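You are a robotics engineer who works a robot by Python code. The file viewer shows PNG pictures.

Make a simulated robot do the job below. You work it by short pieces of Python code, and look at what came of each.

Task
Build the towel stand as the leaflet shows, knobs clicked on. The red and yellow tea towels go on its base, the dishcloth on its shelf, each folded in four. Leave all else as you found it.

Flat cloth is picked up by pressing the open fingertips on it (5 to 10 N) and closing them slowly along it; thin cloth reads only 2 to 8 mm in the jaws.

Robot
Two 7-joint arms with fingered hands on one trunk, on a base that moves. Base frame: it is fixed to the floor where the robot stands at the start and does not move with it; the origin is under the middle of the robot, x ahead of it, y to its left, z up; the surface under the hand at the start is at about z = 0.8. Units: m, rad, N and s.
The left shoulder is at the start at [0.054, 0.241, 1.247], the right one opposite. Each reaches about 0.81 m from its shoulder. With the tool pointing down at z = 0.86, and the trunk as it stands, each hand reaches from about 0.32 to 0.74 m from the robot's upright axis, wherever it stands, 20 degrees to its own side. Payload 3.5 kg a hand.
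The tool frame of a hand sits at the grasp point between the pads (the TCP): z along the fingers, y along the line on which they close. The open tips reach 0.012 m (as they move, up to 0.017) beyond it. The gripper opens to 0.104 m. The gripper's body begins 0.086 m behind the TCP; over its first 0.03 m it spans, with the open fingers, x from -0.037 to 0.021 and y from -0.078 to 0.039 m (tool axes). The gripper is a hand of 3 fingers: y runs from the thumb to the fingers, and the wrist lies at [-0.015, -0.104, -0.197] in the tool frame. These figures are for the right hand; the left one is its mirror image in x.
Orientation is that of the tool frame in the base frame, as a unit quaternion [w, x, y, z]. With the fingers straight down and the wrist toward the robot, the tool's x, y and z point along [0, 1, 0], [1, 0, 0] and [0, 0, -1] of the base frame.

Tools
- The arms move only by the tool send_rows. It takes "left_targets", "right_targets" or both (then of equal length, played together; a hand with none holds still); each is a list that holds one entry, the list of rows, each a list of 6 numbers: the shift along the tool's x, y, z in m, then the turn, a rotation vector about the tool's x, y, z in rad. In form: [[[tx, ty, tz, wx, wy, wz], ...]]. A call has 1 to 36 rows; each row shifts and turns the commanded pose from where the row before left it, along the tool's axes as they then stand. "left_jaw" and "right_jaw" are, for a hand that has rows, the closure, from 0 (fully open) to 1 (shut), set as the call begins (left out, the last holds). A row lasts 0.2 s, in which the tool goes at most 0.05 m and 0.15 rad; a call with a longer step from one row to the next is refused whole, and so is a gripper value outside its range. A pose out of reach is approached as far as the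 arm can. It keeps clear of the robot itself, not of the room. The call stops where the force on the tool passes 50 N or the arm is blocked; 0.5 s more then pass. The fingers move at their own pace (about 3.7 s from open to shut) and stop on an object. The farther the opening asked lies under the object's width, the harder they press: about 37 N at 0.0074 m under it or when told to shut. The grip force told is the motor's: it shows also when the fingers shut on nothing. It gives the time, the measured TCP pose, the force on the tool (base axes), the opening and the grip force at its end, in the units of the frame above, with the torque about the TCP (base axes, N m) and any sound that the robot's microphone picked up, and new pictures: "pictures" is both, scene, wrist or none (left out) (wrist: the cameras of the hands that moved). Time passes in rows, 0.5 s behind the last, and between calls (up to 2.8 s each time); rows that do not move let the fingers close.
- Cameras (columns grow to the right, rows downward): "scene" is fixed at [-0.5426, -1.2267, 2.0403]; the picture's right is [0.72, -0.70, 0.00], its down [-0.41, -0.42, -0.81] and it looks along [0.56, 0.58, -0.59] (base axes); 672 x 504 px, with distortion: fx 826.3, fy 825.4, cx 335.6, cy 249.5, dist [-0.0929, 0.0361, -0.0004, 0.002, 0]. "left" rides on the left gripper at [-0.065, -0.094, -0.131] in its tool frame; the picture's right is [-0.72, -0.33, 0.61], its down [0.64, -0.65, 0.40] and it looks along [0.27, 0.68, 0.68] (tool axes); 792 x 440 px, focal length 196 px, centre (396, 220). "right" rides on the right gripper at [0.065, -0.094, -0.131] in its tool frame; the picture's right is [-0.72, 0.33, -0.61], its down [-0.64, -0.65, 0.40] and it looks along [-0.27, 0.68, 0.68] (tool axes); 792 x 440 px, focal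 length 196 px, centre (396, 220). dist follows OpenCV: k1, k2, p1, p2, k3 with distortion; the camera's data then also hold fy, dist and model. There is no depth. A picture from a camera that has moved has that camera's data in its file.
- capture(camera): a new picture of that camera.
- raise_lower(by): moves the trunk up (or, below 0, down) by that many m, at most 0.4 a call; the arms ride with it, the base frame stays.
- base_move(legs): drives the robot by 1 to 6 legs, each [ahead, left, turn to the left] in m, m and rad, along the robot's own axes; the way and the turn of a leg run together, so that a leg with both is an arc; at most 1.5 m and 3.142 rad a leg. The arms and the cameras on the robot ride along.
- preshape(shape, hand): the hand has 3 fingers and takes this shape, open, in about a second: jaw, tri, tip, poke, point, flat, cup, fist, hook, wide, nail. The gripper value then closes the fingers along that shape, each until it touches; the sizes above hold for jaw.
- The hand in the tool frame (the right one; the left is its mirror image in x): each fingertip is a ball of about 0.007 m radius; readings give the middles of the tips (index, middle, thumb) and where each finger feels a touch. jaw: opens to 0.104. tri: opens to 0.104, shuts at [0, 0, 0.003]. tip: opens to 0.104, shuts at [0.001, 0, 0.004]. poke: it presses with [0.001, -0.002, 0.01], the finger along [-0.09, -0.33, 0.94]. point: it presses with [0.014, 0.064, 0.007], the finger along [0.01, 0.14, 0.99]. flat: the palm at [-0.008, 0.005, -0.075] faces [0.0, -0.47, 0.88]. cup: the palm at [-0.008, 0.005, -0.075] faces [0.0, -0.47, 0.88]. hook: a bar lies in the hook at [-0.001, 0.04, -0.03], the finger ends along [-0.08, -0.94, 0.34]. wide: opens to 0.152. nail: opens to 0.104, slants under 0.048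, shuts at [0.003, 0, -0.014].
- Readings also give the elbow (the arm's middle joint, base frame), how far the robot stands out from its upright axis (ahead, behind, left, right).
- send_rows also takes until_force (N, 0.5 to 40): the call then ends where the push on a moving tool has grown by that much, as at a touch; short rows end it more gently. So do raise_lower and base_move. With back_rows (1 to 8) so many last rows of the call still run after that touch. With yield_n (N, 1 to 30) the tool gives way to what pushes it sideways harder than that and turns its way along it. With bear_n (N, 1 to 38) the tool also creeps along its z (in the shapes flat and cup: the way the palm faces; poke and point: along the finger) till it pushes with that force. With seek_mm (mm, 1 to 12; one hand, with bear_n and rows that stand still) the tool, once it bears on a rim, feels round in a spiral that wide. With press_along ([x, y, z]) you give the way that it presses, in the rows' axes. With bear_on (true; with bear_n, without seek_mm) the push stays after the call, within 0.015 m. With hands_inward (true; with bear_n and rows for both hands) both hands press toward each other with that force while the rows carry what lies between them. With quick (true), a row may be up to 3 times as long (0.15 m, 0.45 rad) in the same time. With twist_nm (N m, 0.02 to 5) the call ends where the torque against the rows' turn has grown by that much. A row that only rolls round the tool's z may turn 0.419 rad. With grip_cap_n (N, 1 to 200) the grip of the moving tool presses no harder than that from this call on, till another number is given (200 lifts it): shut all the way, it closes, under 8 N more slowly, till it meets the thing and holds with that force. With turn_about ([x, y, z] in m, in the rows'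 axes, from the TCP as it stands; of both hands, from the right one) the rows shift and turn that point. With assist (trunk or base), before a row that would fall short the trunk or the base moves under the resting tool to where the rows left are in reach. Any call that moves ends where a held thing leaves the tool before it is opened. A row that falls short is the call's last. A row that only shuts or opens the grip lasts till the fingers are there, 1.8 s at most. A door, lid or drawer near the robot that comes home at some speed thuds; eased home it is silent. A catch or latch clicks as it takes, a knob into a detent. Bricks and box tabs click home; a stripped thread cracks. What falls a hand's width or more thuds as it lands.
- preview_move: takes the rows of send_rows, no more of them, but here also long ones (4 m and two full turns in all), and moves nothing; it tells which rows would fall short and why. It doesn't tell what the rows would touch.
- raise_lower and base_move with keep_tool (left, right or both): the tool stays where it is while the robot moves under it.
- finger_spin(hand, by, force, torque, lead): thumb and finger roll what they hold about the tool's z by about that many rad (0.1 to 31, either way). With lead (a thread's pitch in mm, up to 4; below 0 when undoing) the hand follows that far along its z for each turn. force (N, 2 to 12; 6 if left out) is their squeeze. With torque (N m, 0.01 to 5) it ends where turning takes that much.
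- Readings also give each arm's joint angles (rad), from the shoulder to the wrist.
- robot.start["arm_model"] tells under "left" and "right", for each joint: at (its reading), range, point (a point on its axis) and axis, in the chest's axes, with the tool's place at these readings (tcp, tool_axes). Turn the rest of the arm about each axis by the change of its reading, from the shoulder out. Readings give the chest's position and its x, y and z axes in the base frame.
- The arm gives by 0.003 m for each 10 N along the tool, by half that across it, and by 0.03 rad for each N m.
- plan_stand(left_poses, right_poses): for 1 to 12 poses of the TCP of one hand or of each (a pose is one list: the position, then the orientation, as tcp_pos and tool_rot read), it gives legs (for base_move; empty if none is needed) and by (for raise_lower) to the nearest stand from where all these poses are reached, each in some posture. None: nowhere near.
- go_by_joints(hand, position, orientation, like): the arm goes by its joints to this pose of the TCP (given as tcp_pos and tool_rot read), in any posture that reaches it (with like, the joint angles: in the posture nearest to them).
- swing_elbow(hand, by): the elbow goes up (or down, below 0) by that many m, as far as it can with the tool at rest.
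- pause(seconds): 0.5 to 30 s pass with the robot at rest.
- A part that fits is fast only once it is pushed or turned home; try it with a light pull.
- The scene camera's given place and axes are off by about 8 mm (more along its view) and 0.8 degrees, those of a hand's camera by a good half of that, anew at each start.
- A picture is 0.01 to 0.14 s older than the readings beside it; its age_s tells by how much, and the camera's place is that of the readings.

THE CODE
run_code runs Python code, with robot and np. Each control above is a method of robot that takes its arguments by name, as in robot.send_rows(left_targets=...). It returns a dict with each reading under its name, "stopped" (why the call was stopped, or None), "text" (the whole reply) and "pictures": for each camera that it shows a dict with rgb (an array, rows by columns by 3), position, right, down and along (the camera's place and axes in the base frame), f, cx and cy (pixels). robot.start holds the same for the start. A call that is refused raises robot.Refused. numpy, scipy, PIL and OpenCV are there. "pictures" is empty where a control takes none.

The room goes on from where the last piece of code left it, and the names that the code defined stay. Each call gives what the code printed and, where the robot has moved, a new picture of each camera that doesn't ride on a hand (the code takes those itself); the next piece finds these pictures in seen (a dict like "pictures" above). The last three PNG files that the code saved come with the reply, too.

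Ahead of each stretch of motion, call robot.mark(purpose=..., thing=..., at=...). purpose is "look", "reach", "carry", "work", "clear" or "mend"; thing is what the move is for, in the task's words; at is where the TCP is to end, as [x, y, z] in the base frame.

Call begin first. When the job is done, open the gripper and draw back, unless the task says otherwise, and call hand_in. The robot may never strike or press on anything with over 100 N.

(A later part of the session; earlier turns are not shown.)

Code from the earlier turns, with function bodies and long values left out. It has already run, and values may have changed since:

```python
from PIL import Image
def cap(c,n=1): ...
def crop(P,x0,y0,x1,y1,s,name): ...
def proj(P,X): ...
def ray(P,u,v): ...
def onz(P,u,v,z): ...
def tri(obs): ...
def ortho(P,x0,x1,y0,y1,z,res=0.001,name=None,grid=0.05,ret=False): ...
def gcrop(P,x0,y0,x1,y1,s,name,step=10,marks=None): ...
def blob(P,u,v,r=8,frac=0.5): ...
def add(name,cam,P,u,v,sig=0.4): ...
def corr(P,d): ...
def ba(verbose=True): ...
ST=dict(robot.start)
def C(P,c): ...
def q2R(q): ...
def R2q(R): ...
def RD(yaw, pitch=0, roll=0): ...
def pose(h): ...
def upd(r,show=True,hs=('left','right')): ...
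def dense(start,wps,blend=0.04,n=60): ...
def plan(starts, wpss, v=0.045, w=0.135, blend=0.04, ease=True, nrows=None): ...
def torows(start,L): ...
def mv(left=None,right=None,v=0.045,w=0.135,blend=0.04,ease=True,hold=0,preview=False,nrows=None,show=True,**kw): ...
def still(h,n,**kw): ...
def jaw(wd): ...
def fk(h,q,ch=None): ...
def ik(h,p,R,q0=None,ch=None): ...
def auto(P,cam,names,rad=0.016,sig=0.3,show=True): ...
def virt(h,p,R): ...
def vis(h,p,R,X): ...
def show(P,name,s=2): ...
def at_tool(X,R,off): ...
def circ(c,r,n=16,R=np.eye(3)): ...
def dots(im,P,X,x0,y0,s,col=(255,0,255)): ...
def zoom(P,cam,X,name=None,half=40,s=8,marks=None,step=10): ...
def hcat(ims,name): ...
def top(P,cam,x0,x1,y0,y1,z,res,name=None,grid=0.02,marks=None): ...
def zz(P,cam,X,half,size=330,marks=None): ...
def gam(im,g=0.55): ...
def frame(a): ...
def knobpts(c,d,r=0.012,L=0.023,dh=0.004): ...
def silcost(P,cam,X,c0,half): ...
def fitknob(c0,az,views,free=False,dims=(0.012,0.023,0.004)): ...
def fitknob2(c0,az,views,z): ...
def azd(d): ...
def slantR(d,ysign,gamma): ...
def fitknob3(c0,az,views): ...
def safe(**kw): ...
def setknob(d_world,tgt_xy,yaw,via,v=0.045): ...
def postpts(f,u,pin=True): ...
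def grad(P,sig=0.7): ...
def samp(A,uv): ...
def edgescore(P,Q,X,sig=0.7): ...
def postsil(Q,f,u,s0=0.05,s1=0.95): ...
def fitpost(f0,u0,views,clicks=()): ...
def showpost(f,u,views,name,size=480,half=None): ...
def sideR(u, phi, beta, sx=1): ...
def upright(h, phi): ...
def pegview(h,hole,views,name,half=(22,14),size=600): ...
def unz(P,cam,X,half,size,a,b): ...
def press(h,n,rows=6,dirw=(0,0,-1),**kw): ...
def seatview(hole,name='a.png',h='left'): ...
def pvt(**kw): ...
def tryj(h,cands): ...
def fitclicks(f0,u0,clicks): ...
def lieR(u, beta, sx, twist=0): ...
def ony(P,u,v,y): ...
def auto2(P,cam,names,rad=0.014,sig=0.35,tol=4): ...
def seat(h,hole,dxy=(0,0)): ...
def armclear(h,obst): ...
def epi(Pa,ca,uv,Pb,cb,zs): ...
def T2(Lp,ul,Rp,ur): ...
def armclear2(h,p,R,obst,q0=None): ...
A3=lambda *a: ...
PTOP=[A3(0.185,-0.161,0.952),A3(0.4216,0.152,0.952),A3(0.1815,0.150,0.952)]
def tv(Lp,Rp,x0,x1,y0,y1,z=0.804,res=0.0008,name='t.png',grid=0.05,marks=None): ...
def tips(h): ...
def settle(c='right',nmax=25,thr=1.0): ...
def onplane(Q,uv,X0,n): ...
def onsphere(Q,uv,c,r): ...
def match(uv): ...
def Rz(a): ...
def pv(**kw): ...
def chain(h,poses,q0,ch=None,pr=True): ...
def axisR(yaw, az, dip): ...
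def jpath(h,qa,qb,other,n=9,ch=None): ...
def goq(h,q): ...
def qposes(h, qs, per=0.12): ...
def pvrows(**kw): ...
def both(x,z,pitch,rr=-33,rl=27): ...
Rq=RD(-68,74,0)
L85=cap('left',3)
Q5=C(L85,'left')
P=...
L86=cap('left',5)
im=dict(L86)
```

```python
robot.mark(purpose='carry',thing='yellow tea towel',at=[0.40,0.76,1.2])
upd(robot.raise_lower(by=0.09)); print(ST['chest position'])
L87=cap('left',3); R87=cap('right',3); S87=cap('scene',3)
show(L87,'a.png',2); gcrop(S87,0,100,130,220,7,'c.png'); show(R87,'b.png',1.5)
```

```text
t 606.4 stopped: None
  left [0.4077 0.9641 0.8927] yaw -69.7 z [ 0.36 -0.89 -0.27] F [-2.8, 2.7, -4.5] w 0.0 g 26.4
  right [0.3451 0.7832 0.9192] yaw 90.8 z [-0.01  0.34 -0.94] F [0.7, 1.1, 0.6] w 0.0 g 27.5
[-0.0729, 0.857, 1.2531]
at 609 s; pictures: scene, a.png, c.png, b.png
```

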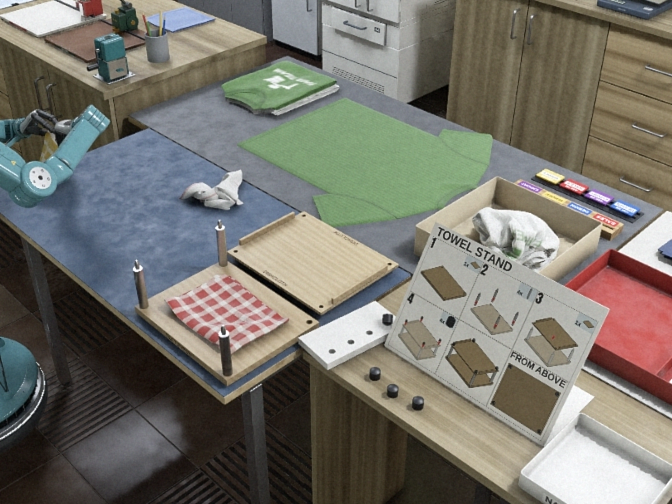

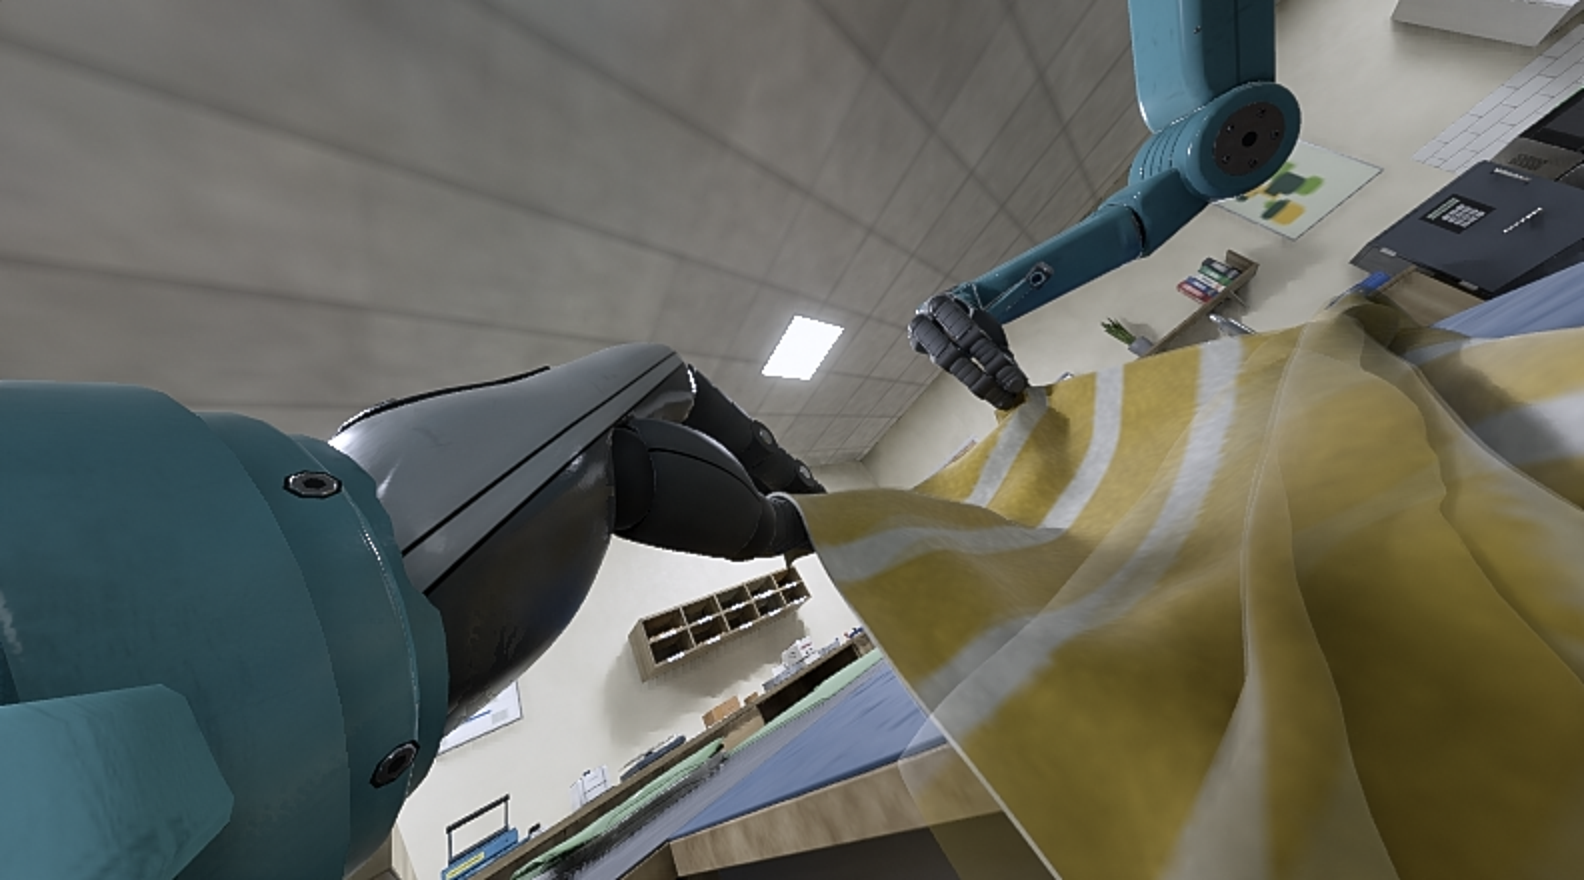

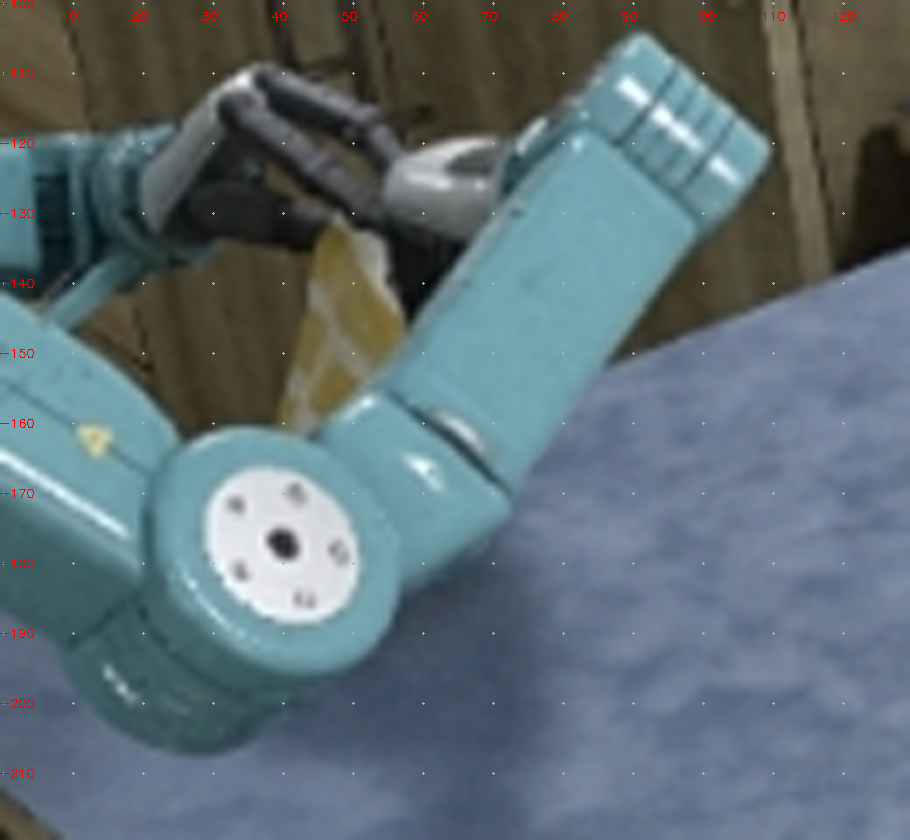

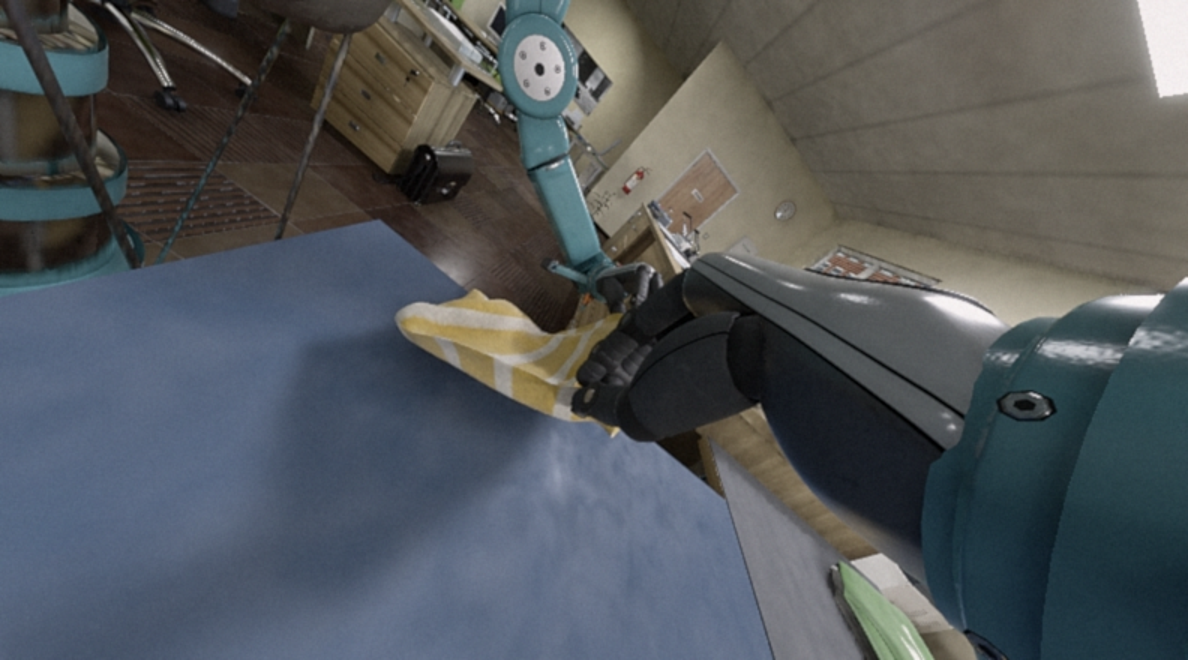

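```python
WL=[(A3(0.385,0.962,1.03),RD(-60,72,4)),(A3(0.335,0.955,1.22),RD(-52,68,10))]
WR=[(A3(0.345,0.77,1.045),RD(98,26,-12)),(A3(0.335,0.755,1.225),RD(105,35,-25))]
print(pv(left=WL,right=WR))
r=safe(left=WL,right=WR,v=0.035)
settle('left',30); L88=cap('left',2); R88=cap('right',2); S88=cap('scene',3)
Image.fromarray(np.vstack([L88['rgb'],R88['rgb']])).resize((1386,1540)).save('a.png'); gcrop(S88,0,20,130,220,5,'c.png')
```

```text
OK
t 611.4 stopped: None
  left [0.3369 0.9553 1.2211] yaw -51.1 z [ 0.7  -0.61 -0.37] F [-2.1, 1.7, -2.6] w 0.0 g 25.7
  right [0.3345 0.7548 1.2262] yaw 104.9 z [ 0.28  0.61 -0.74] F [1.2, 1.8, -0.5] w 0.0 g 28.1
  | left joints allow a turn about the tool's z of: [4.014, 0.0] | right joints allow a turn about the tool's z of: [3.142, -2.618]
settled after 7 t None 0
at 614 s; pictures: scene, a.png, c.png
```

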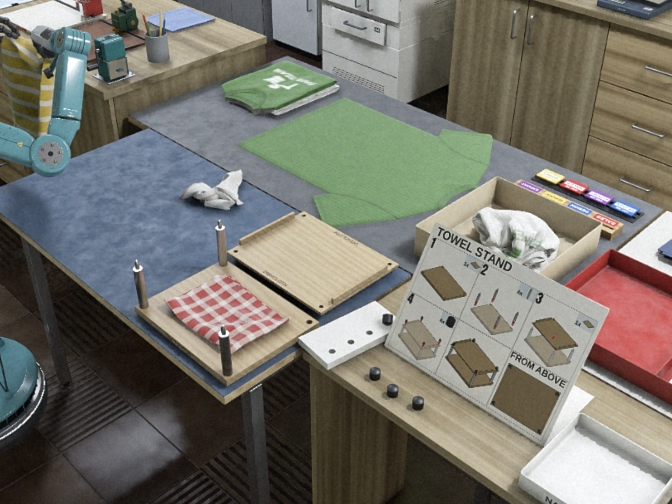

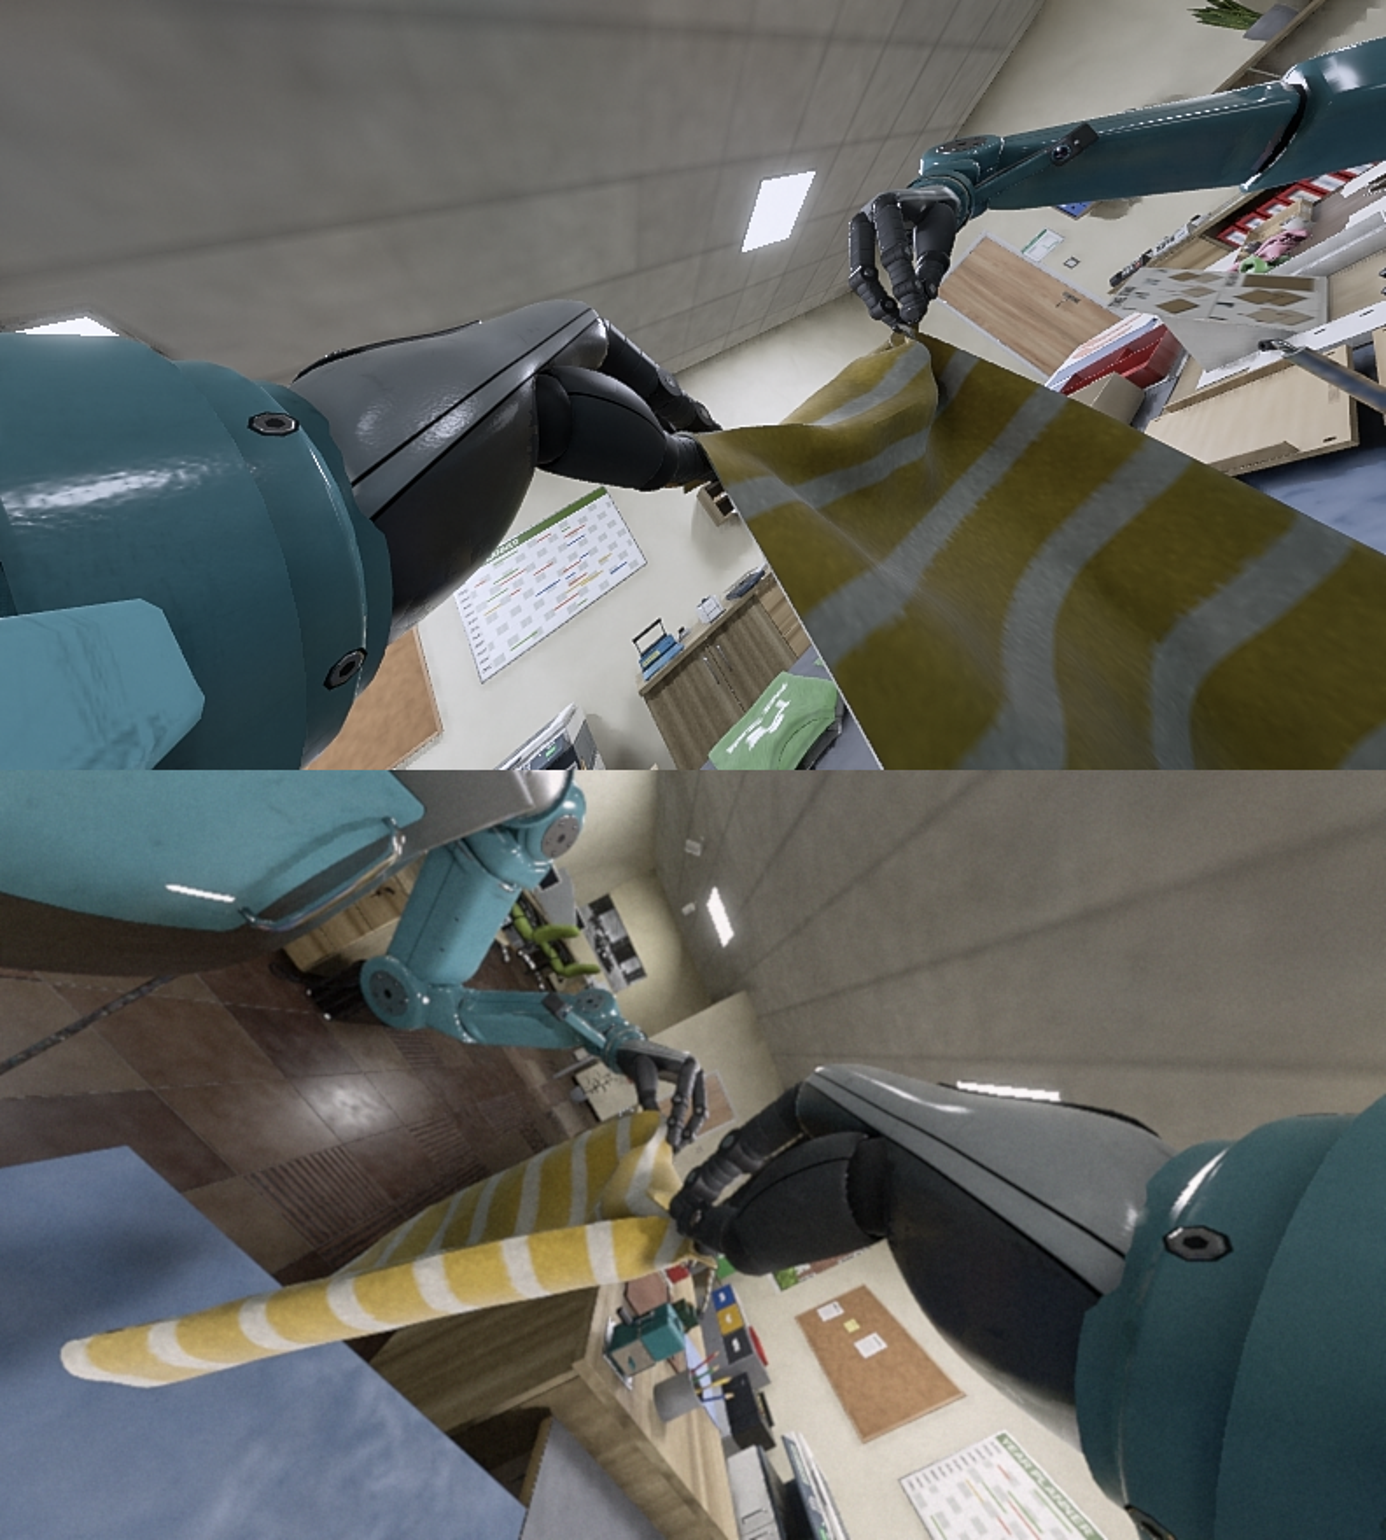

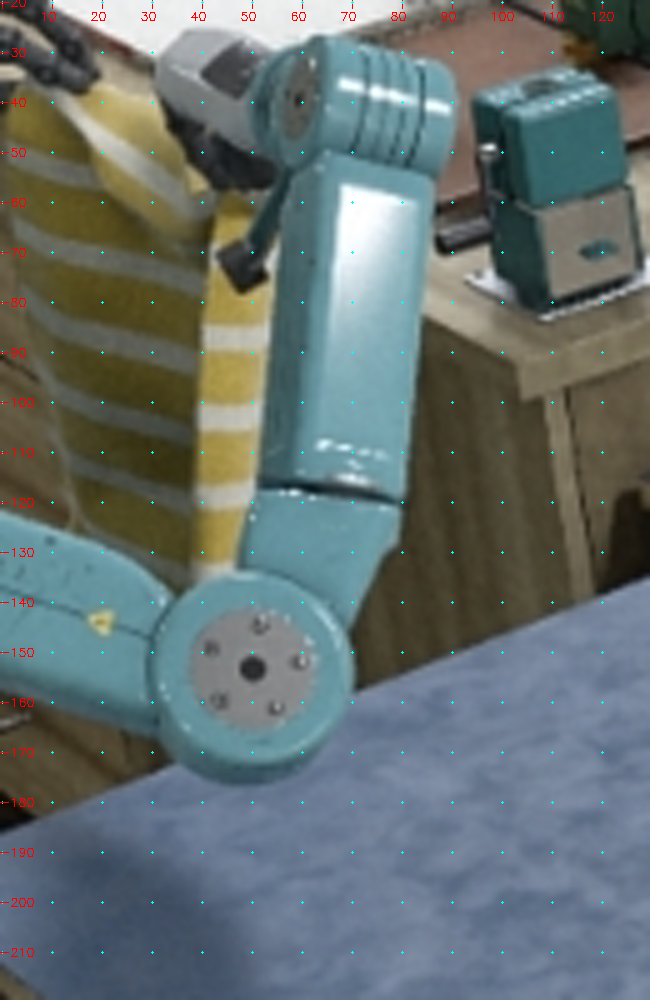

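```python
import inspect
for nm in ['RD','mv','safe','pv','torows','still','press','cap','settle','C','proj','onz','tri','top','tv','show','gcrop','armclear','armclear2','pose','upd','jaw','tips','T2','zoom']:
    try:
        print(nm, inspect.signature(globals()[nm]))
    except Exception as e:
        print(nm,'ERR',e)
print(pose('left'),pose('right'))
print({k:ST[k] for k in ST if 'joint' in k or 'robot x' in k or 'chest p' in k})
S89=cap('scene',3); L89=cap('left',3); R89=cap('right',3)
print(type(S89), S89.keys() if hasattr(S89,'keys') else None)
```

```text
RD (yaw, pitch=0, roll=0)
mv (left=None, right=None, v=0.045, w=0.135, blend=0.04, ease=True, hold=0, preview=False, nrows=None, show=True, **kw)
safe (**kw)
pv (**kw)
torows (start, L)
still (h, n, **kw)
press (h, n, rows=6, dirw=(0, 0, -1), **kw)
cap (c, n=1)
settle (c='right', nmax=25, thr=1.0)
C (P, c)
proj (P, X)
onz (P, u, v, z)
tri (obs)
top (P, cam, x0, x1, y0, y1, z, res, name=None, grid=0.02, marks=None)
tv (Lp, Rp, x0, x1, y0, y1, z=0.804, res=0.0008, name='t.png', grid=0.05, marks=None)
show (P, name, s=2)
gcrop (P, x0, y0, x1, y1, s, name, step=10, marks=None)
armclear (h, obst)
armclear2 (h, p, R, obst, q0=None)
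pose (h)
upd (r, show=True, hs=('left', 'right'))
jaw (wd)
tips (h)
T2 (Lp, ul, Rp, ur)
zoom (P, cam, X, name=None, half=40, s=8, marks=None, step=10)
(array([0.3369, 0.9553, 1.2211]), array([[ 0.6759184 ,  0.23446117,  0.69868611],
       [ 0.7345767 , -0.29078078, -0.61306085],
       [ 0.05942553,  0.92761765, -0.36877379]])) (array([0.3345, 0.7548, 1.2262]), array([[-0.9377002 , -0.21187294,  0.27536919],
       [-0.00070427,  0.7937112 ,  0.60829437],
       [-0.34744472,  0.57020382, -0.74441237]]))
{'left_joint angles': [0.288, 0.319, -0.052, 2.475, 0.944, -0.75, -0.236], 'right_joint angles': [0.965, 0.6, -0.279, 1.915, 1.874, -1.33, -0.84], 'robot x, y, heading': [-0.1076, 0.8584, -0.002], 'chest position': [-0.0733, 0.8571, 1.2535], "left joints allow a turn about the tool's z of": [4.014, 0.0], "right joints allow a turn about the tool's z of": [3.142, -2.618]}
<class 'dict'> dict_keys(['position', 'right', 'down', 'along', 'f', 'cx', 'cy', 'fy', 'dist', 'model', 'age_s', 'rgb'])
at 614 s; pictures: none, as the robot has not moved
```

```python
from PIL import Image
Image.fromarray(S89['rgb'].astype(np.uint8)).resize((1344,1008),Image.LANCZOS).save('s.png')
Image.fromarray(L89['rgb'].astype(np.uint8)).resize((1584,880),Image.LANCZOS).save('l.png')
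Image.fromarray(R89['rgb'].astype(np.uint8)).resize((1584,880),Image.LANCZOS).save('r.png')
```

```text
at 614 s; pictures: s.png, l.png, r.png
```

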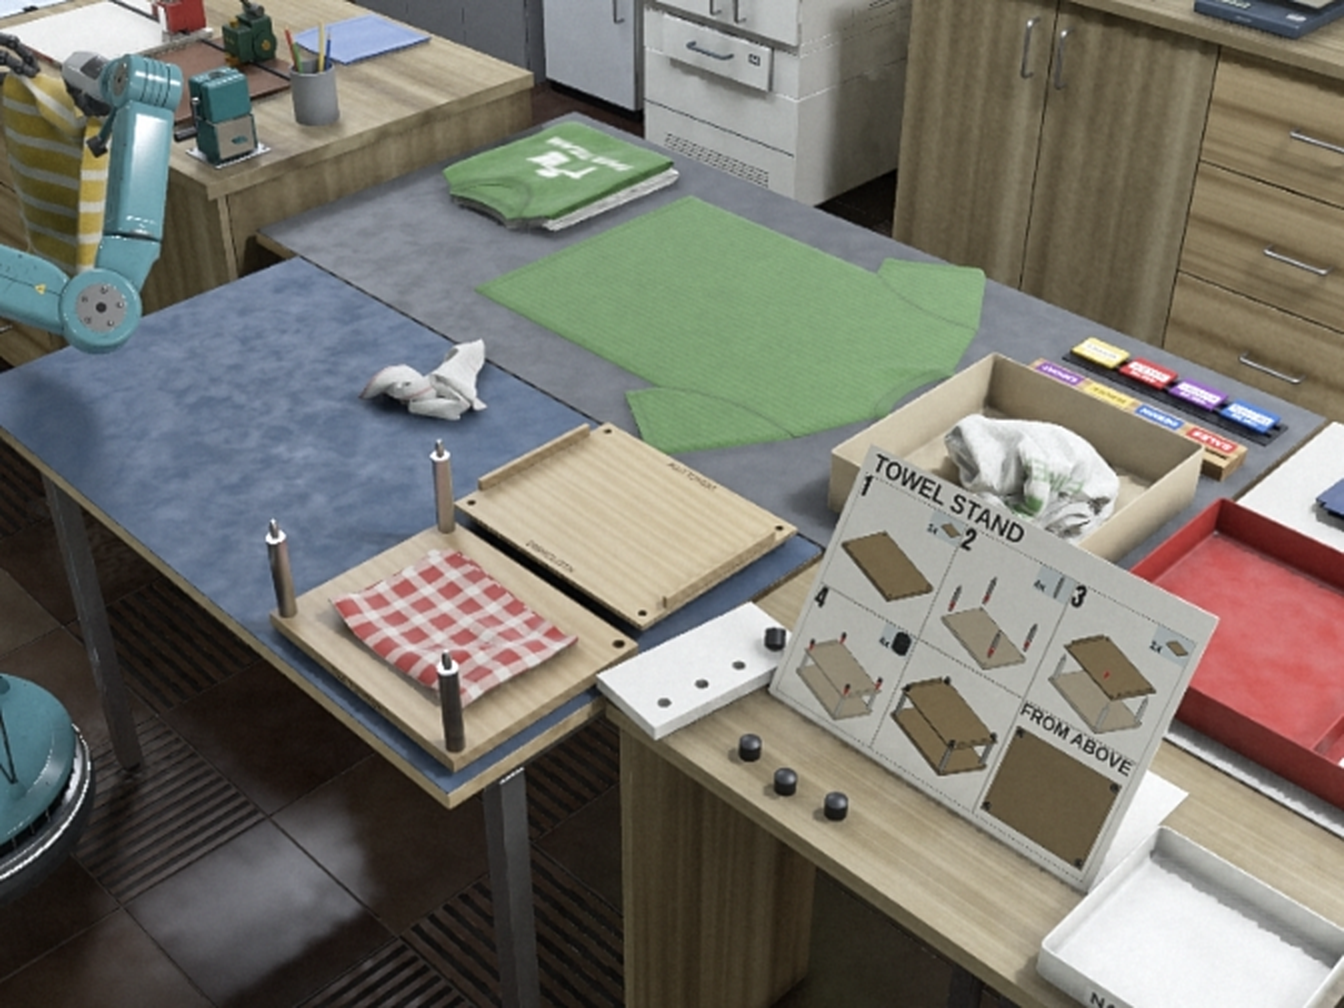

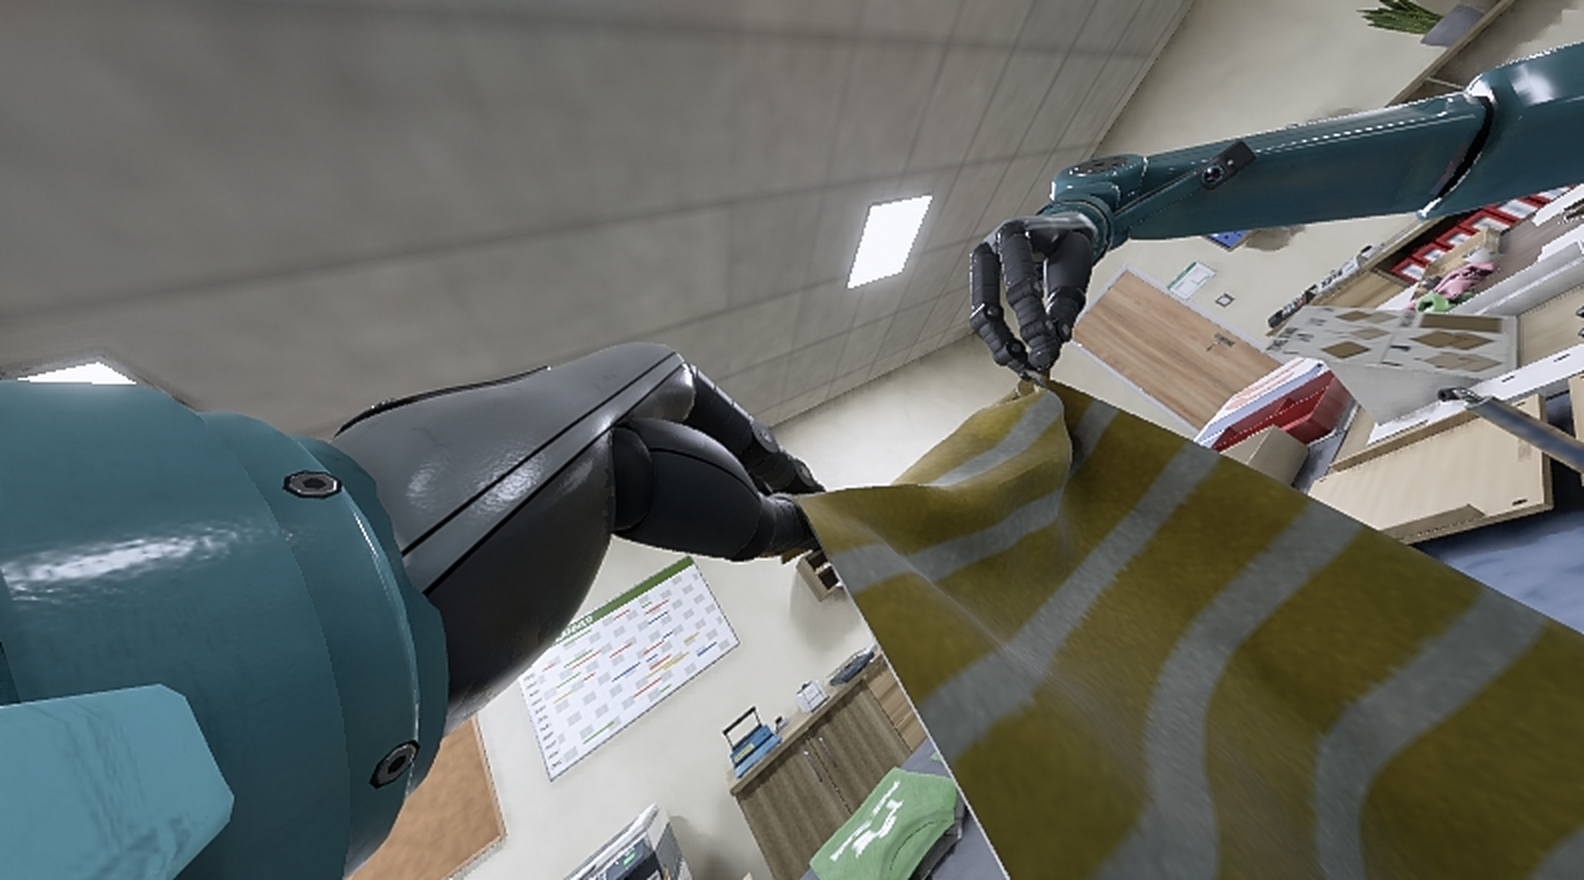

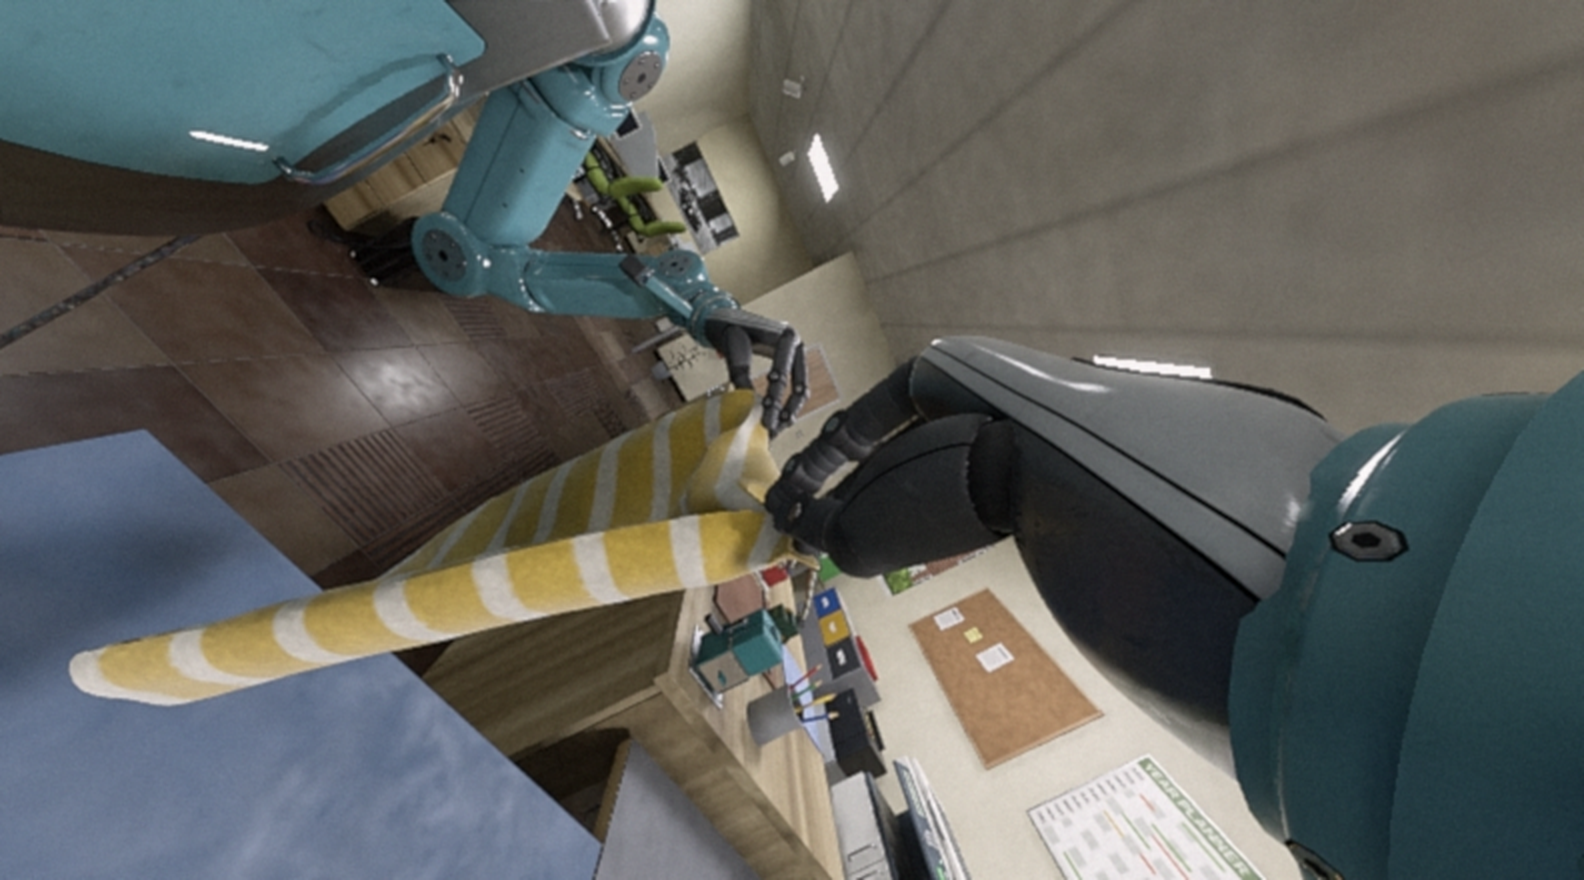

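```python
for h in ('left','right'):
    p,R,pts=fk(h,ST[h+'_joint angles']); print(h,np.round(pts,3), ST.get(h+'_elbow'))
print([k for k in ST])
print(PTOP)
```

```text
left [[-0.053  1.031  1.252]
 [-0.053  1.098  1.252]
 [-0.037  1.126  1.167]
 [ 0.031  1.191  0.976]
 [ 0.097  1.171  1.038]
 [ 0.185  1.118  1.198]
 [ 0.223  1.082  1.212]] [0.03, 1.191, 0.976]
right [[-0.053  0.684  1.252]
 [-0.053  0.617  1.252]
 [ 0.004  0.565  1.204]
 [ 0.158  0.453  1.11 ]
 [ 0.225  0.476  1.171]
 [ 0.316  0.552  1.318]
 [ 0.321  0.605  1.304]] [0.158, 0.453, 1.11]
['stopped', 'text', 'time', 'left_tcp_pos', 'left_tool_rot', 'left_wrist_force', 'left_ft_torque', 'left_width', 'left_grip_force', 'left_shape', 'left_fingertips', 'left_joint angles', 'left_elbow', 'right_tcp_pos', 'right_tool_rot', 'right_wrist_force', 'right_ft_torque', 'right_width', 'right_grip_force', 'right_shape', 'right_fingertips', 'right_joint angles', 'right_elbow', 'trunk travel left (down, up)', 'robot x, y, heading', 'stands out', 'chest position', 'chest axes', 'pictures', 'arm_model', "left joints allow a turn about the tool's z of", "right joints allow a turn about the tool's z of", 'left_mean force', 'right_mean force', 'right_touch', 'heard', 'right hand out of reach, approached as far as the arm can', 'stopped in row 4 (right hand)', 'stopped in row 3 (right hand)', 'stopped in row 5 (right hand)', 'left_touch', 'stopped in row 1 (left hand)', 'stopped in row 8 (left hand)', 'stopped in row 6 (right hand)', 'stopped in row 4 (left hand)', 'stopped in row 2 (left hand)']
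[array([ 0.185, -0.161,  0.952]), array([0.4216, 0.152 , 0.952 ]), array([0.1815, 0.15  , 0.952 ])]
at 614 s; pictures: none, as the robot has not moved
```

```python
robot.mark(purpose='carry',thing='yellow tea towel',at=[0.335,-0.12,1.225])
r=upd(robot.base_move(legs=[[0.0,-0.875,0.0]])); print(ST['robot x, y, heading'],ST['chest position'])
settle('right')
S90=cap('scene',4); L90=cap('left',3); R90=cap('right',3)
gcrop(S90,60,60,400,420,3,'s.png',20); show(L90,'l.png'); show(R90,'r.png')
```

```text
t 618.9 stopped: None
  left [0.3367 0.0797 1.2204] yaw -51.1 z [ 0.7  -0.61 -0.37] F [-2.3, 1.0, -2.6] w 0.0 g 26.0
  right [ 0.3347 -0.1209  1.226 ] yaw 105.2 z [ 0.27  0.61 -0.74] F [0.1, 1.5, 0.7] w 0.0 g 27.6
[-0.1047, -0.017, 0.002] [-0.0732, -0.0194, 1.2535]
settled after 4 t None 0
at 620 s; pictures: scene, s.png, l.png, r.png
```

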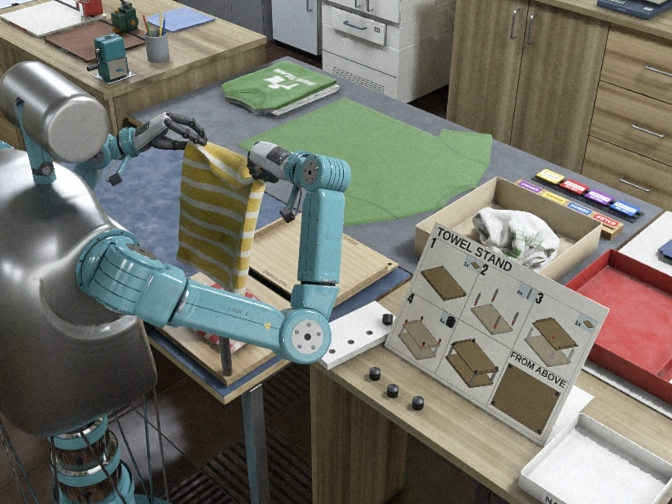

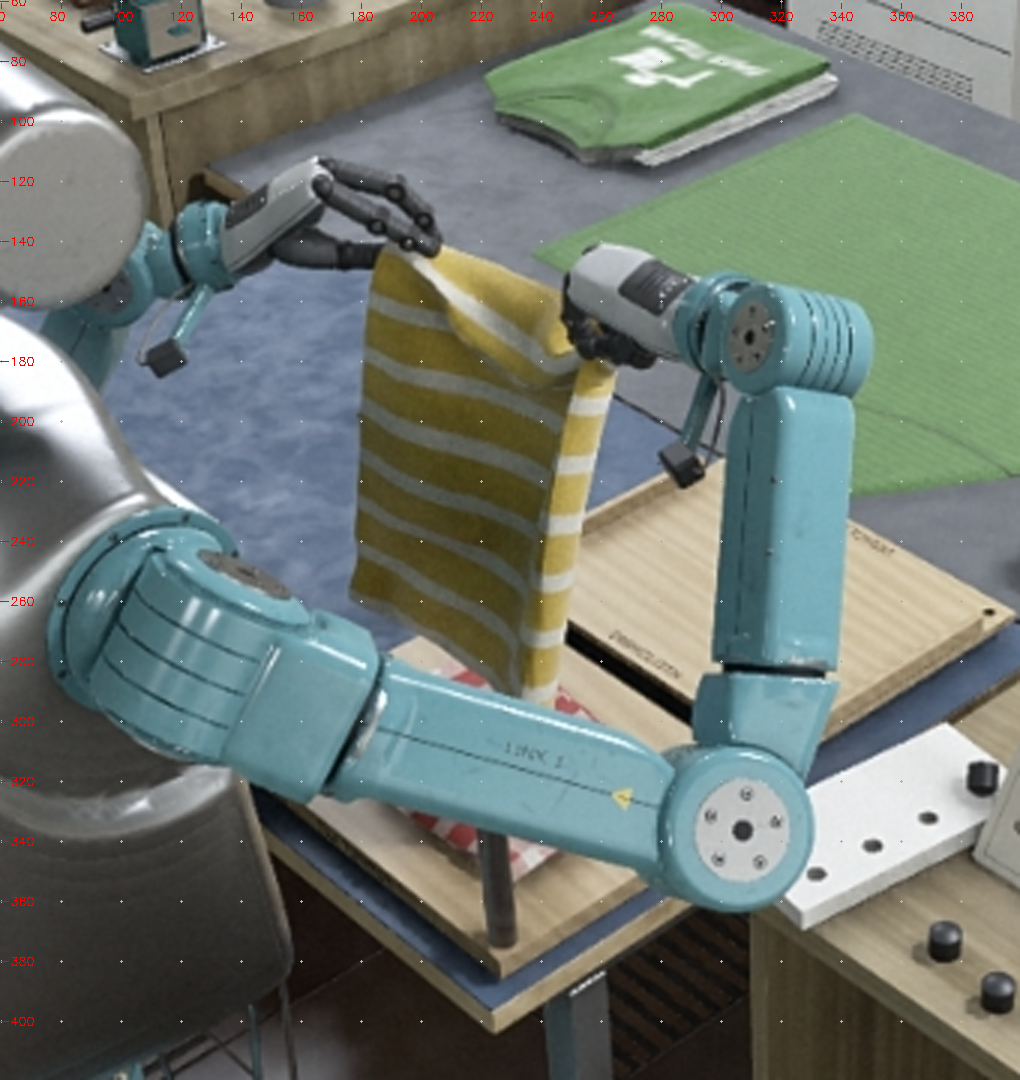

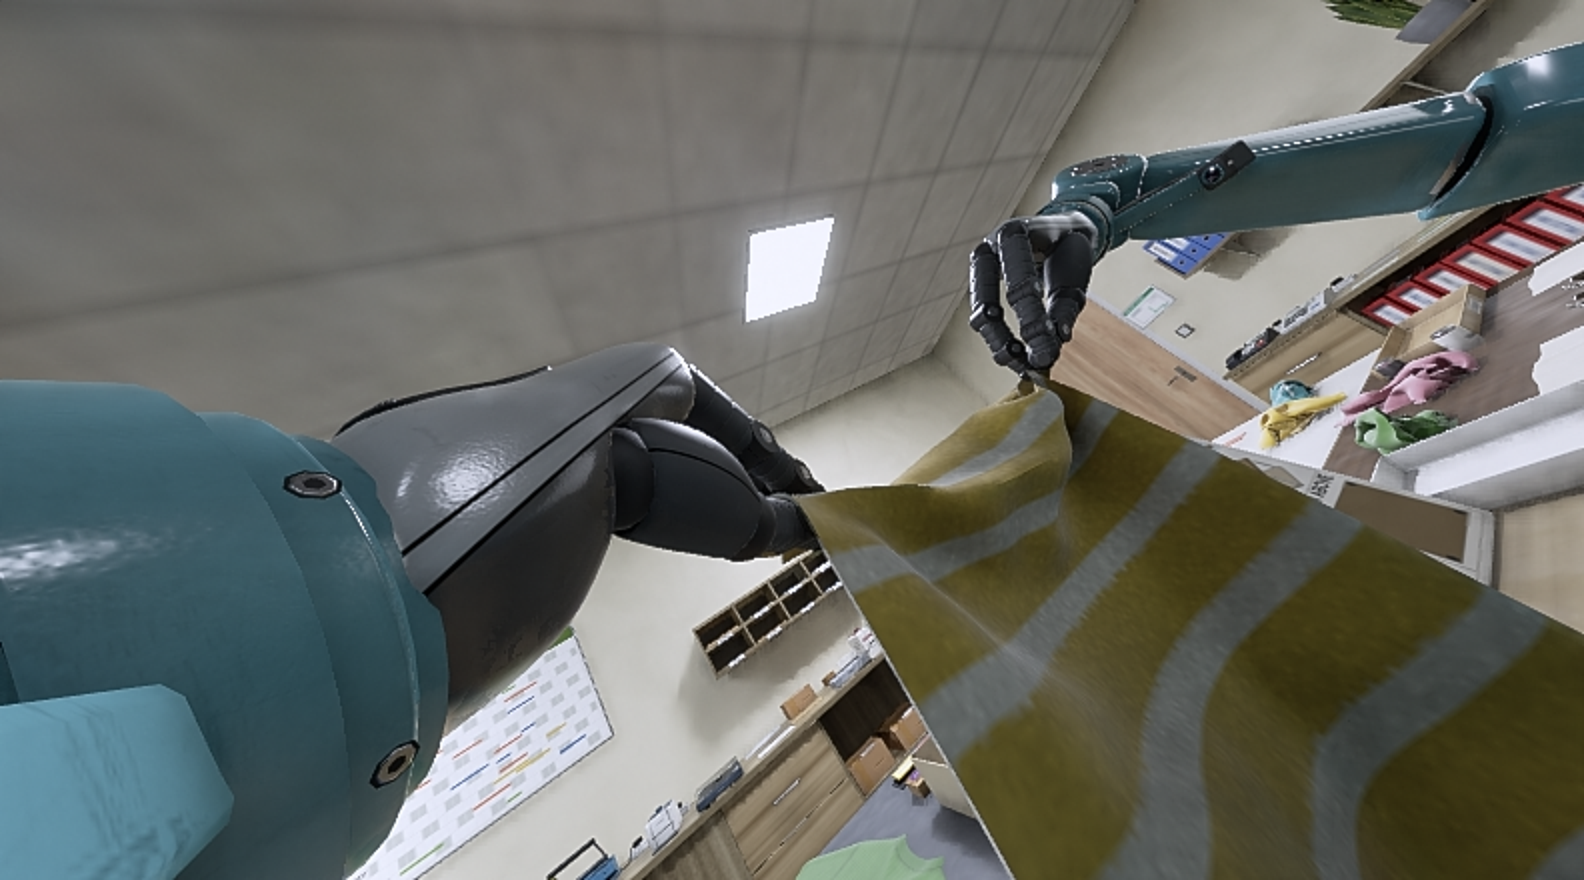

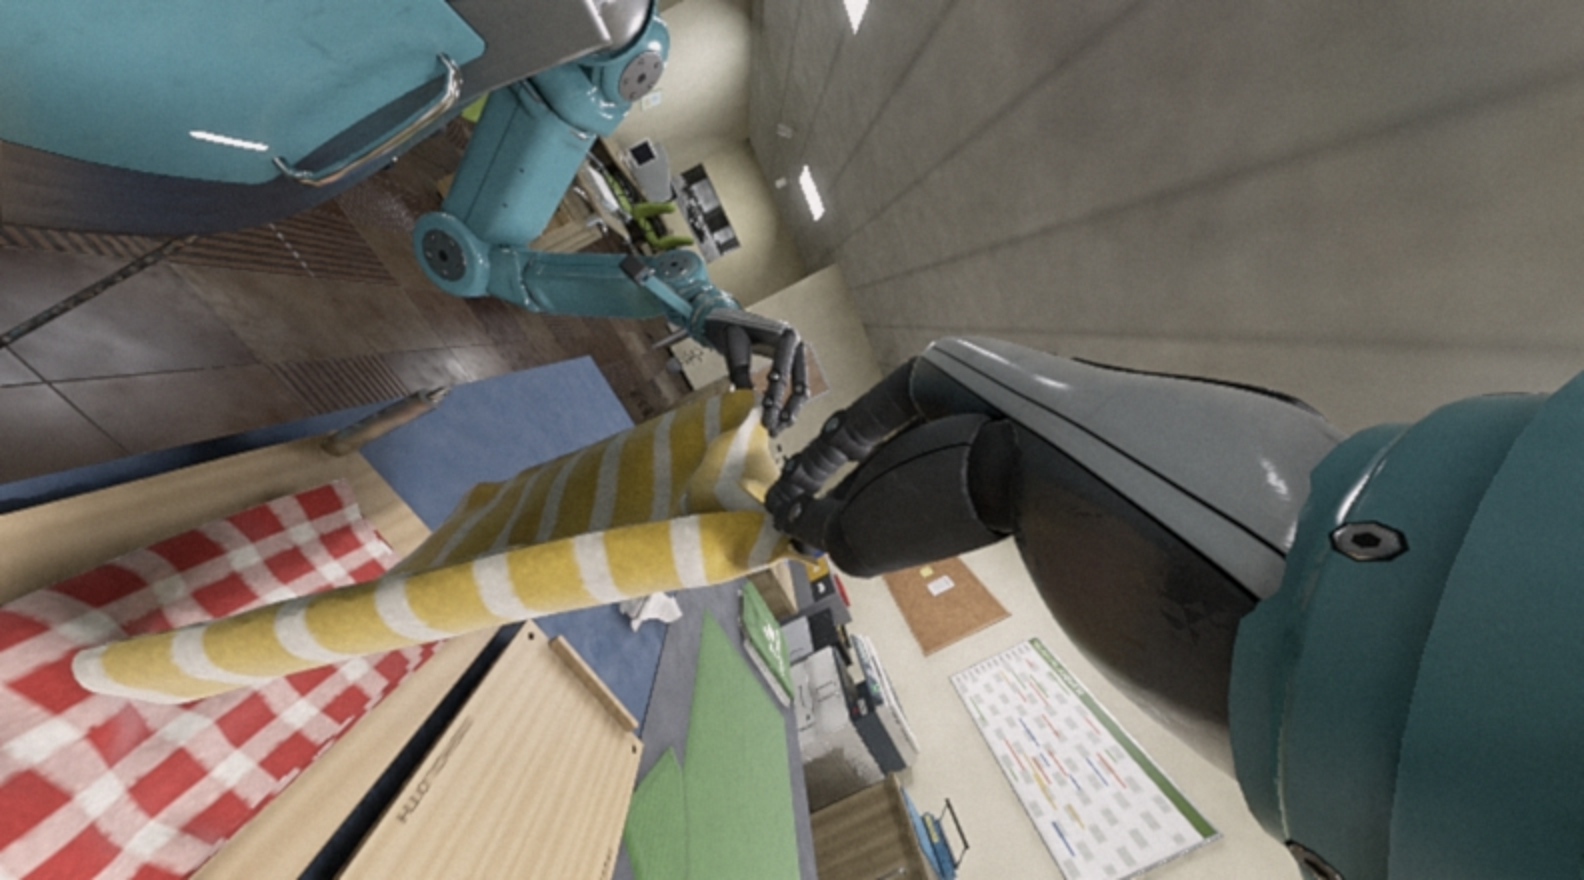

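```python
for us,ur in (((176.5,259),(235,243)),((240,294),(40,333))):
    X,e=tri([(C(S90,'scene'),*us),(C(R90,'right'),*ur)]); print(np.round(X,3),e)
print(np.round(tips('left'),3),np.round(tips('right'),3))
LP=[((0.43,0.088,1.17),RD(-62,55,5)),((0.36,0.09,1.115),RD(-66,52,10)),((0.26,0.09,1.025),RD(-70,50,15)),((0.27,0.09,0.985),RD(-70,48,8)),((0.31,0.09,0.925),RD(-70,45,0)),((0.357,0.093,0.855),RD(-70,42,0))]
RP=[((0.43,-0.12,1.17),RD(100,30,-20)),((0.36,-0.12,1.115),RD(98,28,-10)),((0.26,-0.12,1.025),RD(95,25,-10)),((0.27,-0.12,0.985),RD(95,25,-15)),((0.31,-0.12,0.925),RD(93,22,-15)),((0.357,-0.12,0.855),RD(91,20,-10))]
for h,PP in (('left',LP),('right',RP)):
    q=ST[h+'_joint angles']
    for p,R in PP:
        q,e,cl=armclear2(h,np.array(p),R,PTOP+[X-[0,0,0.05] for X in PTOP],q); print(h,p,q,e,cl)
print(pv(left=LP,right=RP))
```

```text
[0.274 0.131 0.922] [array([-0.1, -0.2]), array([-0.3,  0.1])]
[ 0.259 -0.129  0.975] [array([0.5, 0.2]), array([ 1.6, -1.7])]
[[0.337 0.07  1.224]
 [0.349 0.084 1.223]
 [0.337 0.079 1.212]] [[ 0.328 -0.114  1.224]
 [ 0.346 -0.121  1.228]
 [ 0.335 -0.121  1.226]]
left (0.43, 0.088, 1.17) [ 0.61  0.34 -0.07  1.89  1.44 -1.02 -0.67] 0.0 [np.float64(0.402), np.float64(0.231), np.float64(0.14), np.float64(0.429), np.float64(0.275), np.float64(0.162)]
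left (0.36, 0.09, 1.115) [ 0.31  0.37 -0.01  2.15  1.42 -1.   -0.73] 0.0 [np.float64(0.369), np.float64(0.219), np.float64(0.15), np.float64(0.392), np.float64(0.26), np.float64(0.183)]
left (0.26, 0.09, 1.025) [-0.19  0.31  0.08  2.34  1.51 -0.95 -1.12] 0.0 [np.float64(0.345), np.float64(0.24), np.float64(0.083), np.float64(0.358), np.float64(0.264), np.float64(0.122)]
left (0.27, 0.09, 0.985) [-0.12  0.33  0.04  2.16  1.6  -1.03 -1.19] 0.0 [np.float64(0.35), np.float64(0.205), np.float64(0.06), np.float64(0.359), np.float64(0.226), np.float64(0.095)]
left (0.31, 0.09, 0.925) [ 0.09  0.32 -0.04  1.79  1.66 -1.16 -1.3 ] 0.0 [np.float64(0.357), np.float64(0.14), np.float64(0.047), np.float64(0.36), np.float64(0.155), np.float64(0.063)]
left (0.357, 0.093, 0.855) [ 0.26  0.26 -0.09  1.39  1.65 -1.19 -1.53] 0.0 [np.float64(0.367), np.float64(0.102), np.float64(0.088), np.float64(0.362), np.float64(0.1), np.float64(0.07)]
right (0.43, -0.12, 1.17) [ 1.09  0.48 -0.42  1.48  1.77 -1.4  -1.07] 0.0 [np.float64(0.23), np.float64(0.476), np.float64(0.487), np.float64(0.264), np.float64(0.503), np.float64(0.51)]
right (0.36, -0.12, 1.115) [ 0.91  0.57 -0.44  1.72  1.8  -1.41 -0.93] 0.0 [np.float64(0.233), np.float64(0.449), np.float64(0.465), np.float64(0.262), np.float64(0.478), np.float64(0.49)]
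right (0.26, -0.12, 1.025) [ 0.45  0.73 -0.38  2.16  1.65 -1.21 -0.89] 0.0 [np.float64(0.15), np.float64(0.43), np.float64(0.406), np.float64(0.192), np.float64(0.452), np.float64(0.429)]
right (0.27, -0.12, 0.985) [ 0.34  0.72 -0.38  2.12  1.57 -1.11 -1.04] 0.0 [np.float64(0.112), np.float64(0.417), np.float64(0.391), np.float64(0.151), np.float64(0.435), np.float64(0.41)]
right (0.31, -0.12, 0.925) [ 0.38  0.63 -0.46  1.9   1.5  -1.09 -1.18] 0.0 [np.float64(0.084), np.float64(0.386), np.float64(0.378), np.float64(0.111), np.float64(0.399), np.float64(0.392)]
right (0.357, -0.12, 0.855) [ 0.5   0.48 -0.53  1.49  1.51 -1.13 -1.38] 0.0 [np.float64(0.104), np.float64(0.359), np.float64(0.384), np.float64(0.107), np.float64(0.365), np.float64(0.389)]
OK
at 620 s; pictures: scene
```

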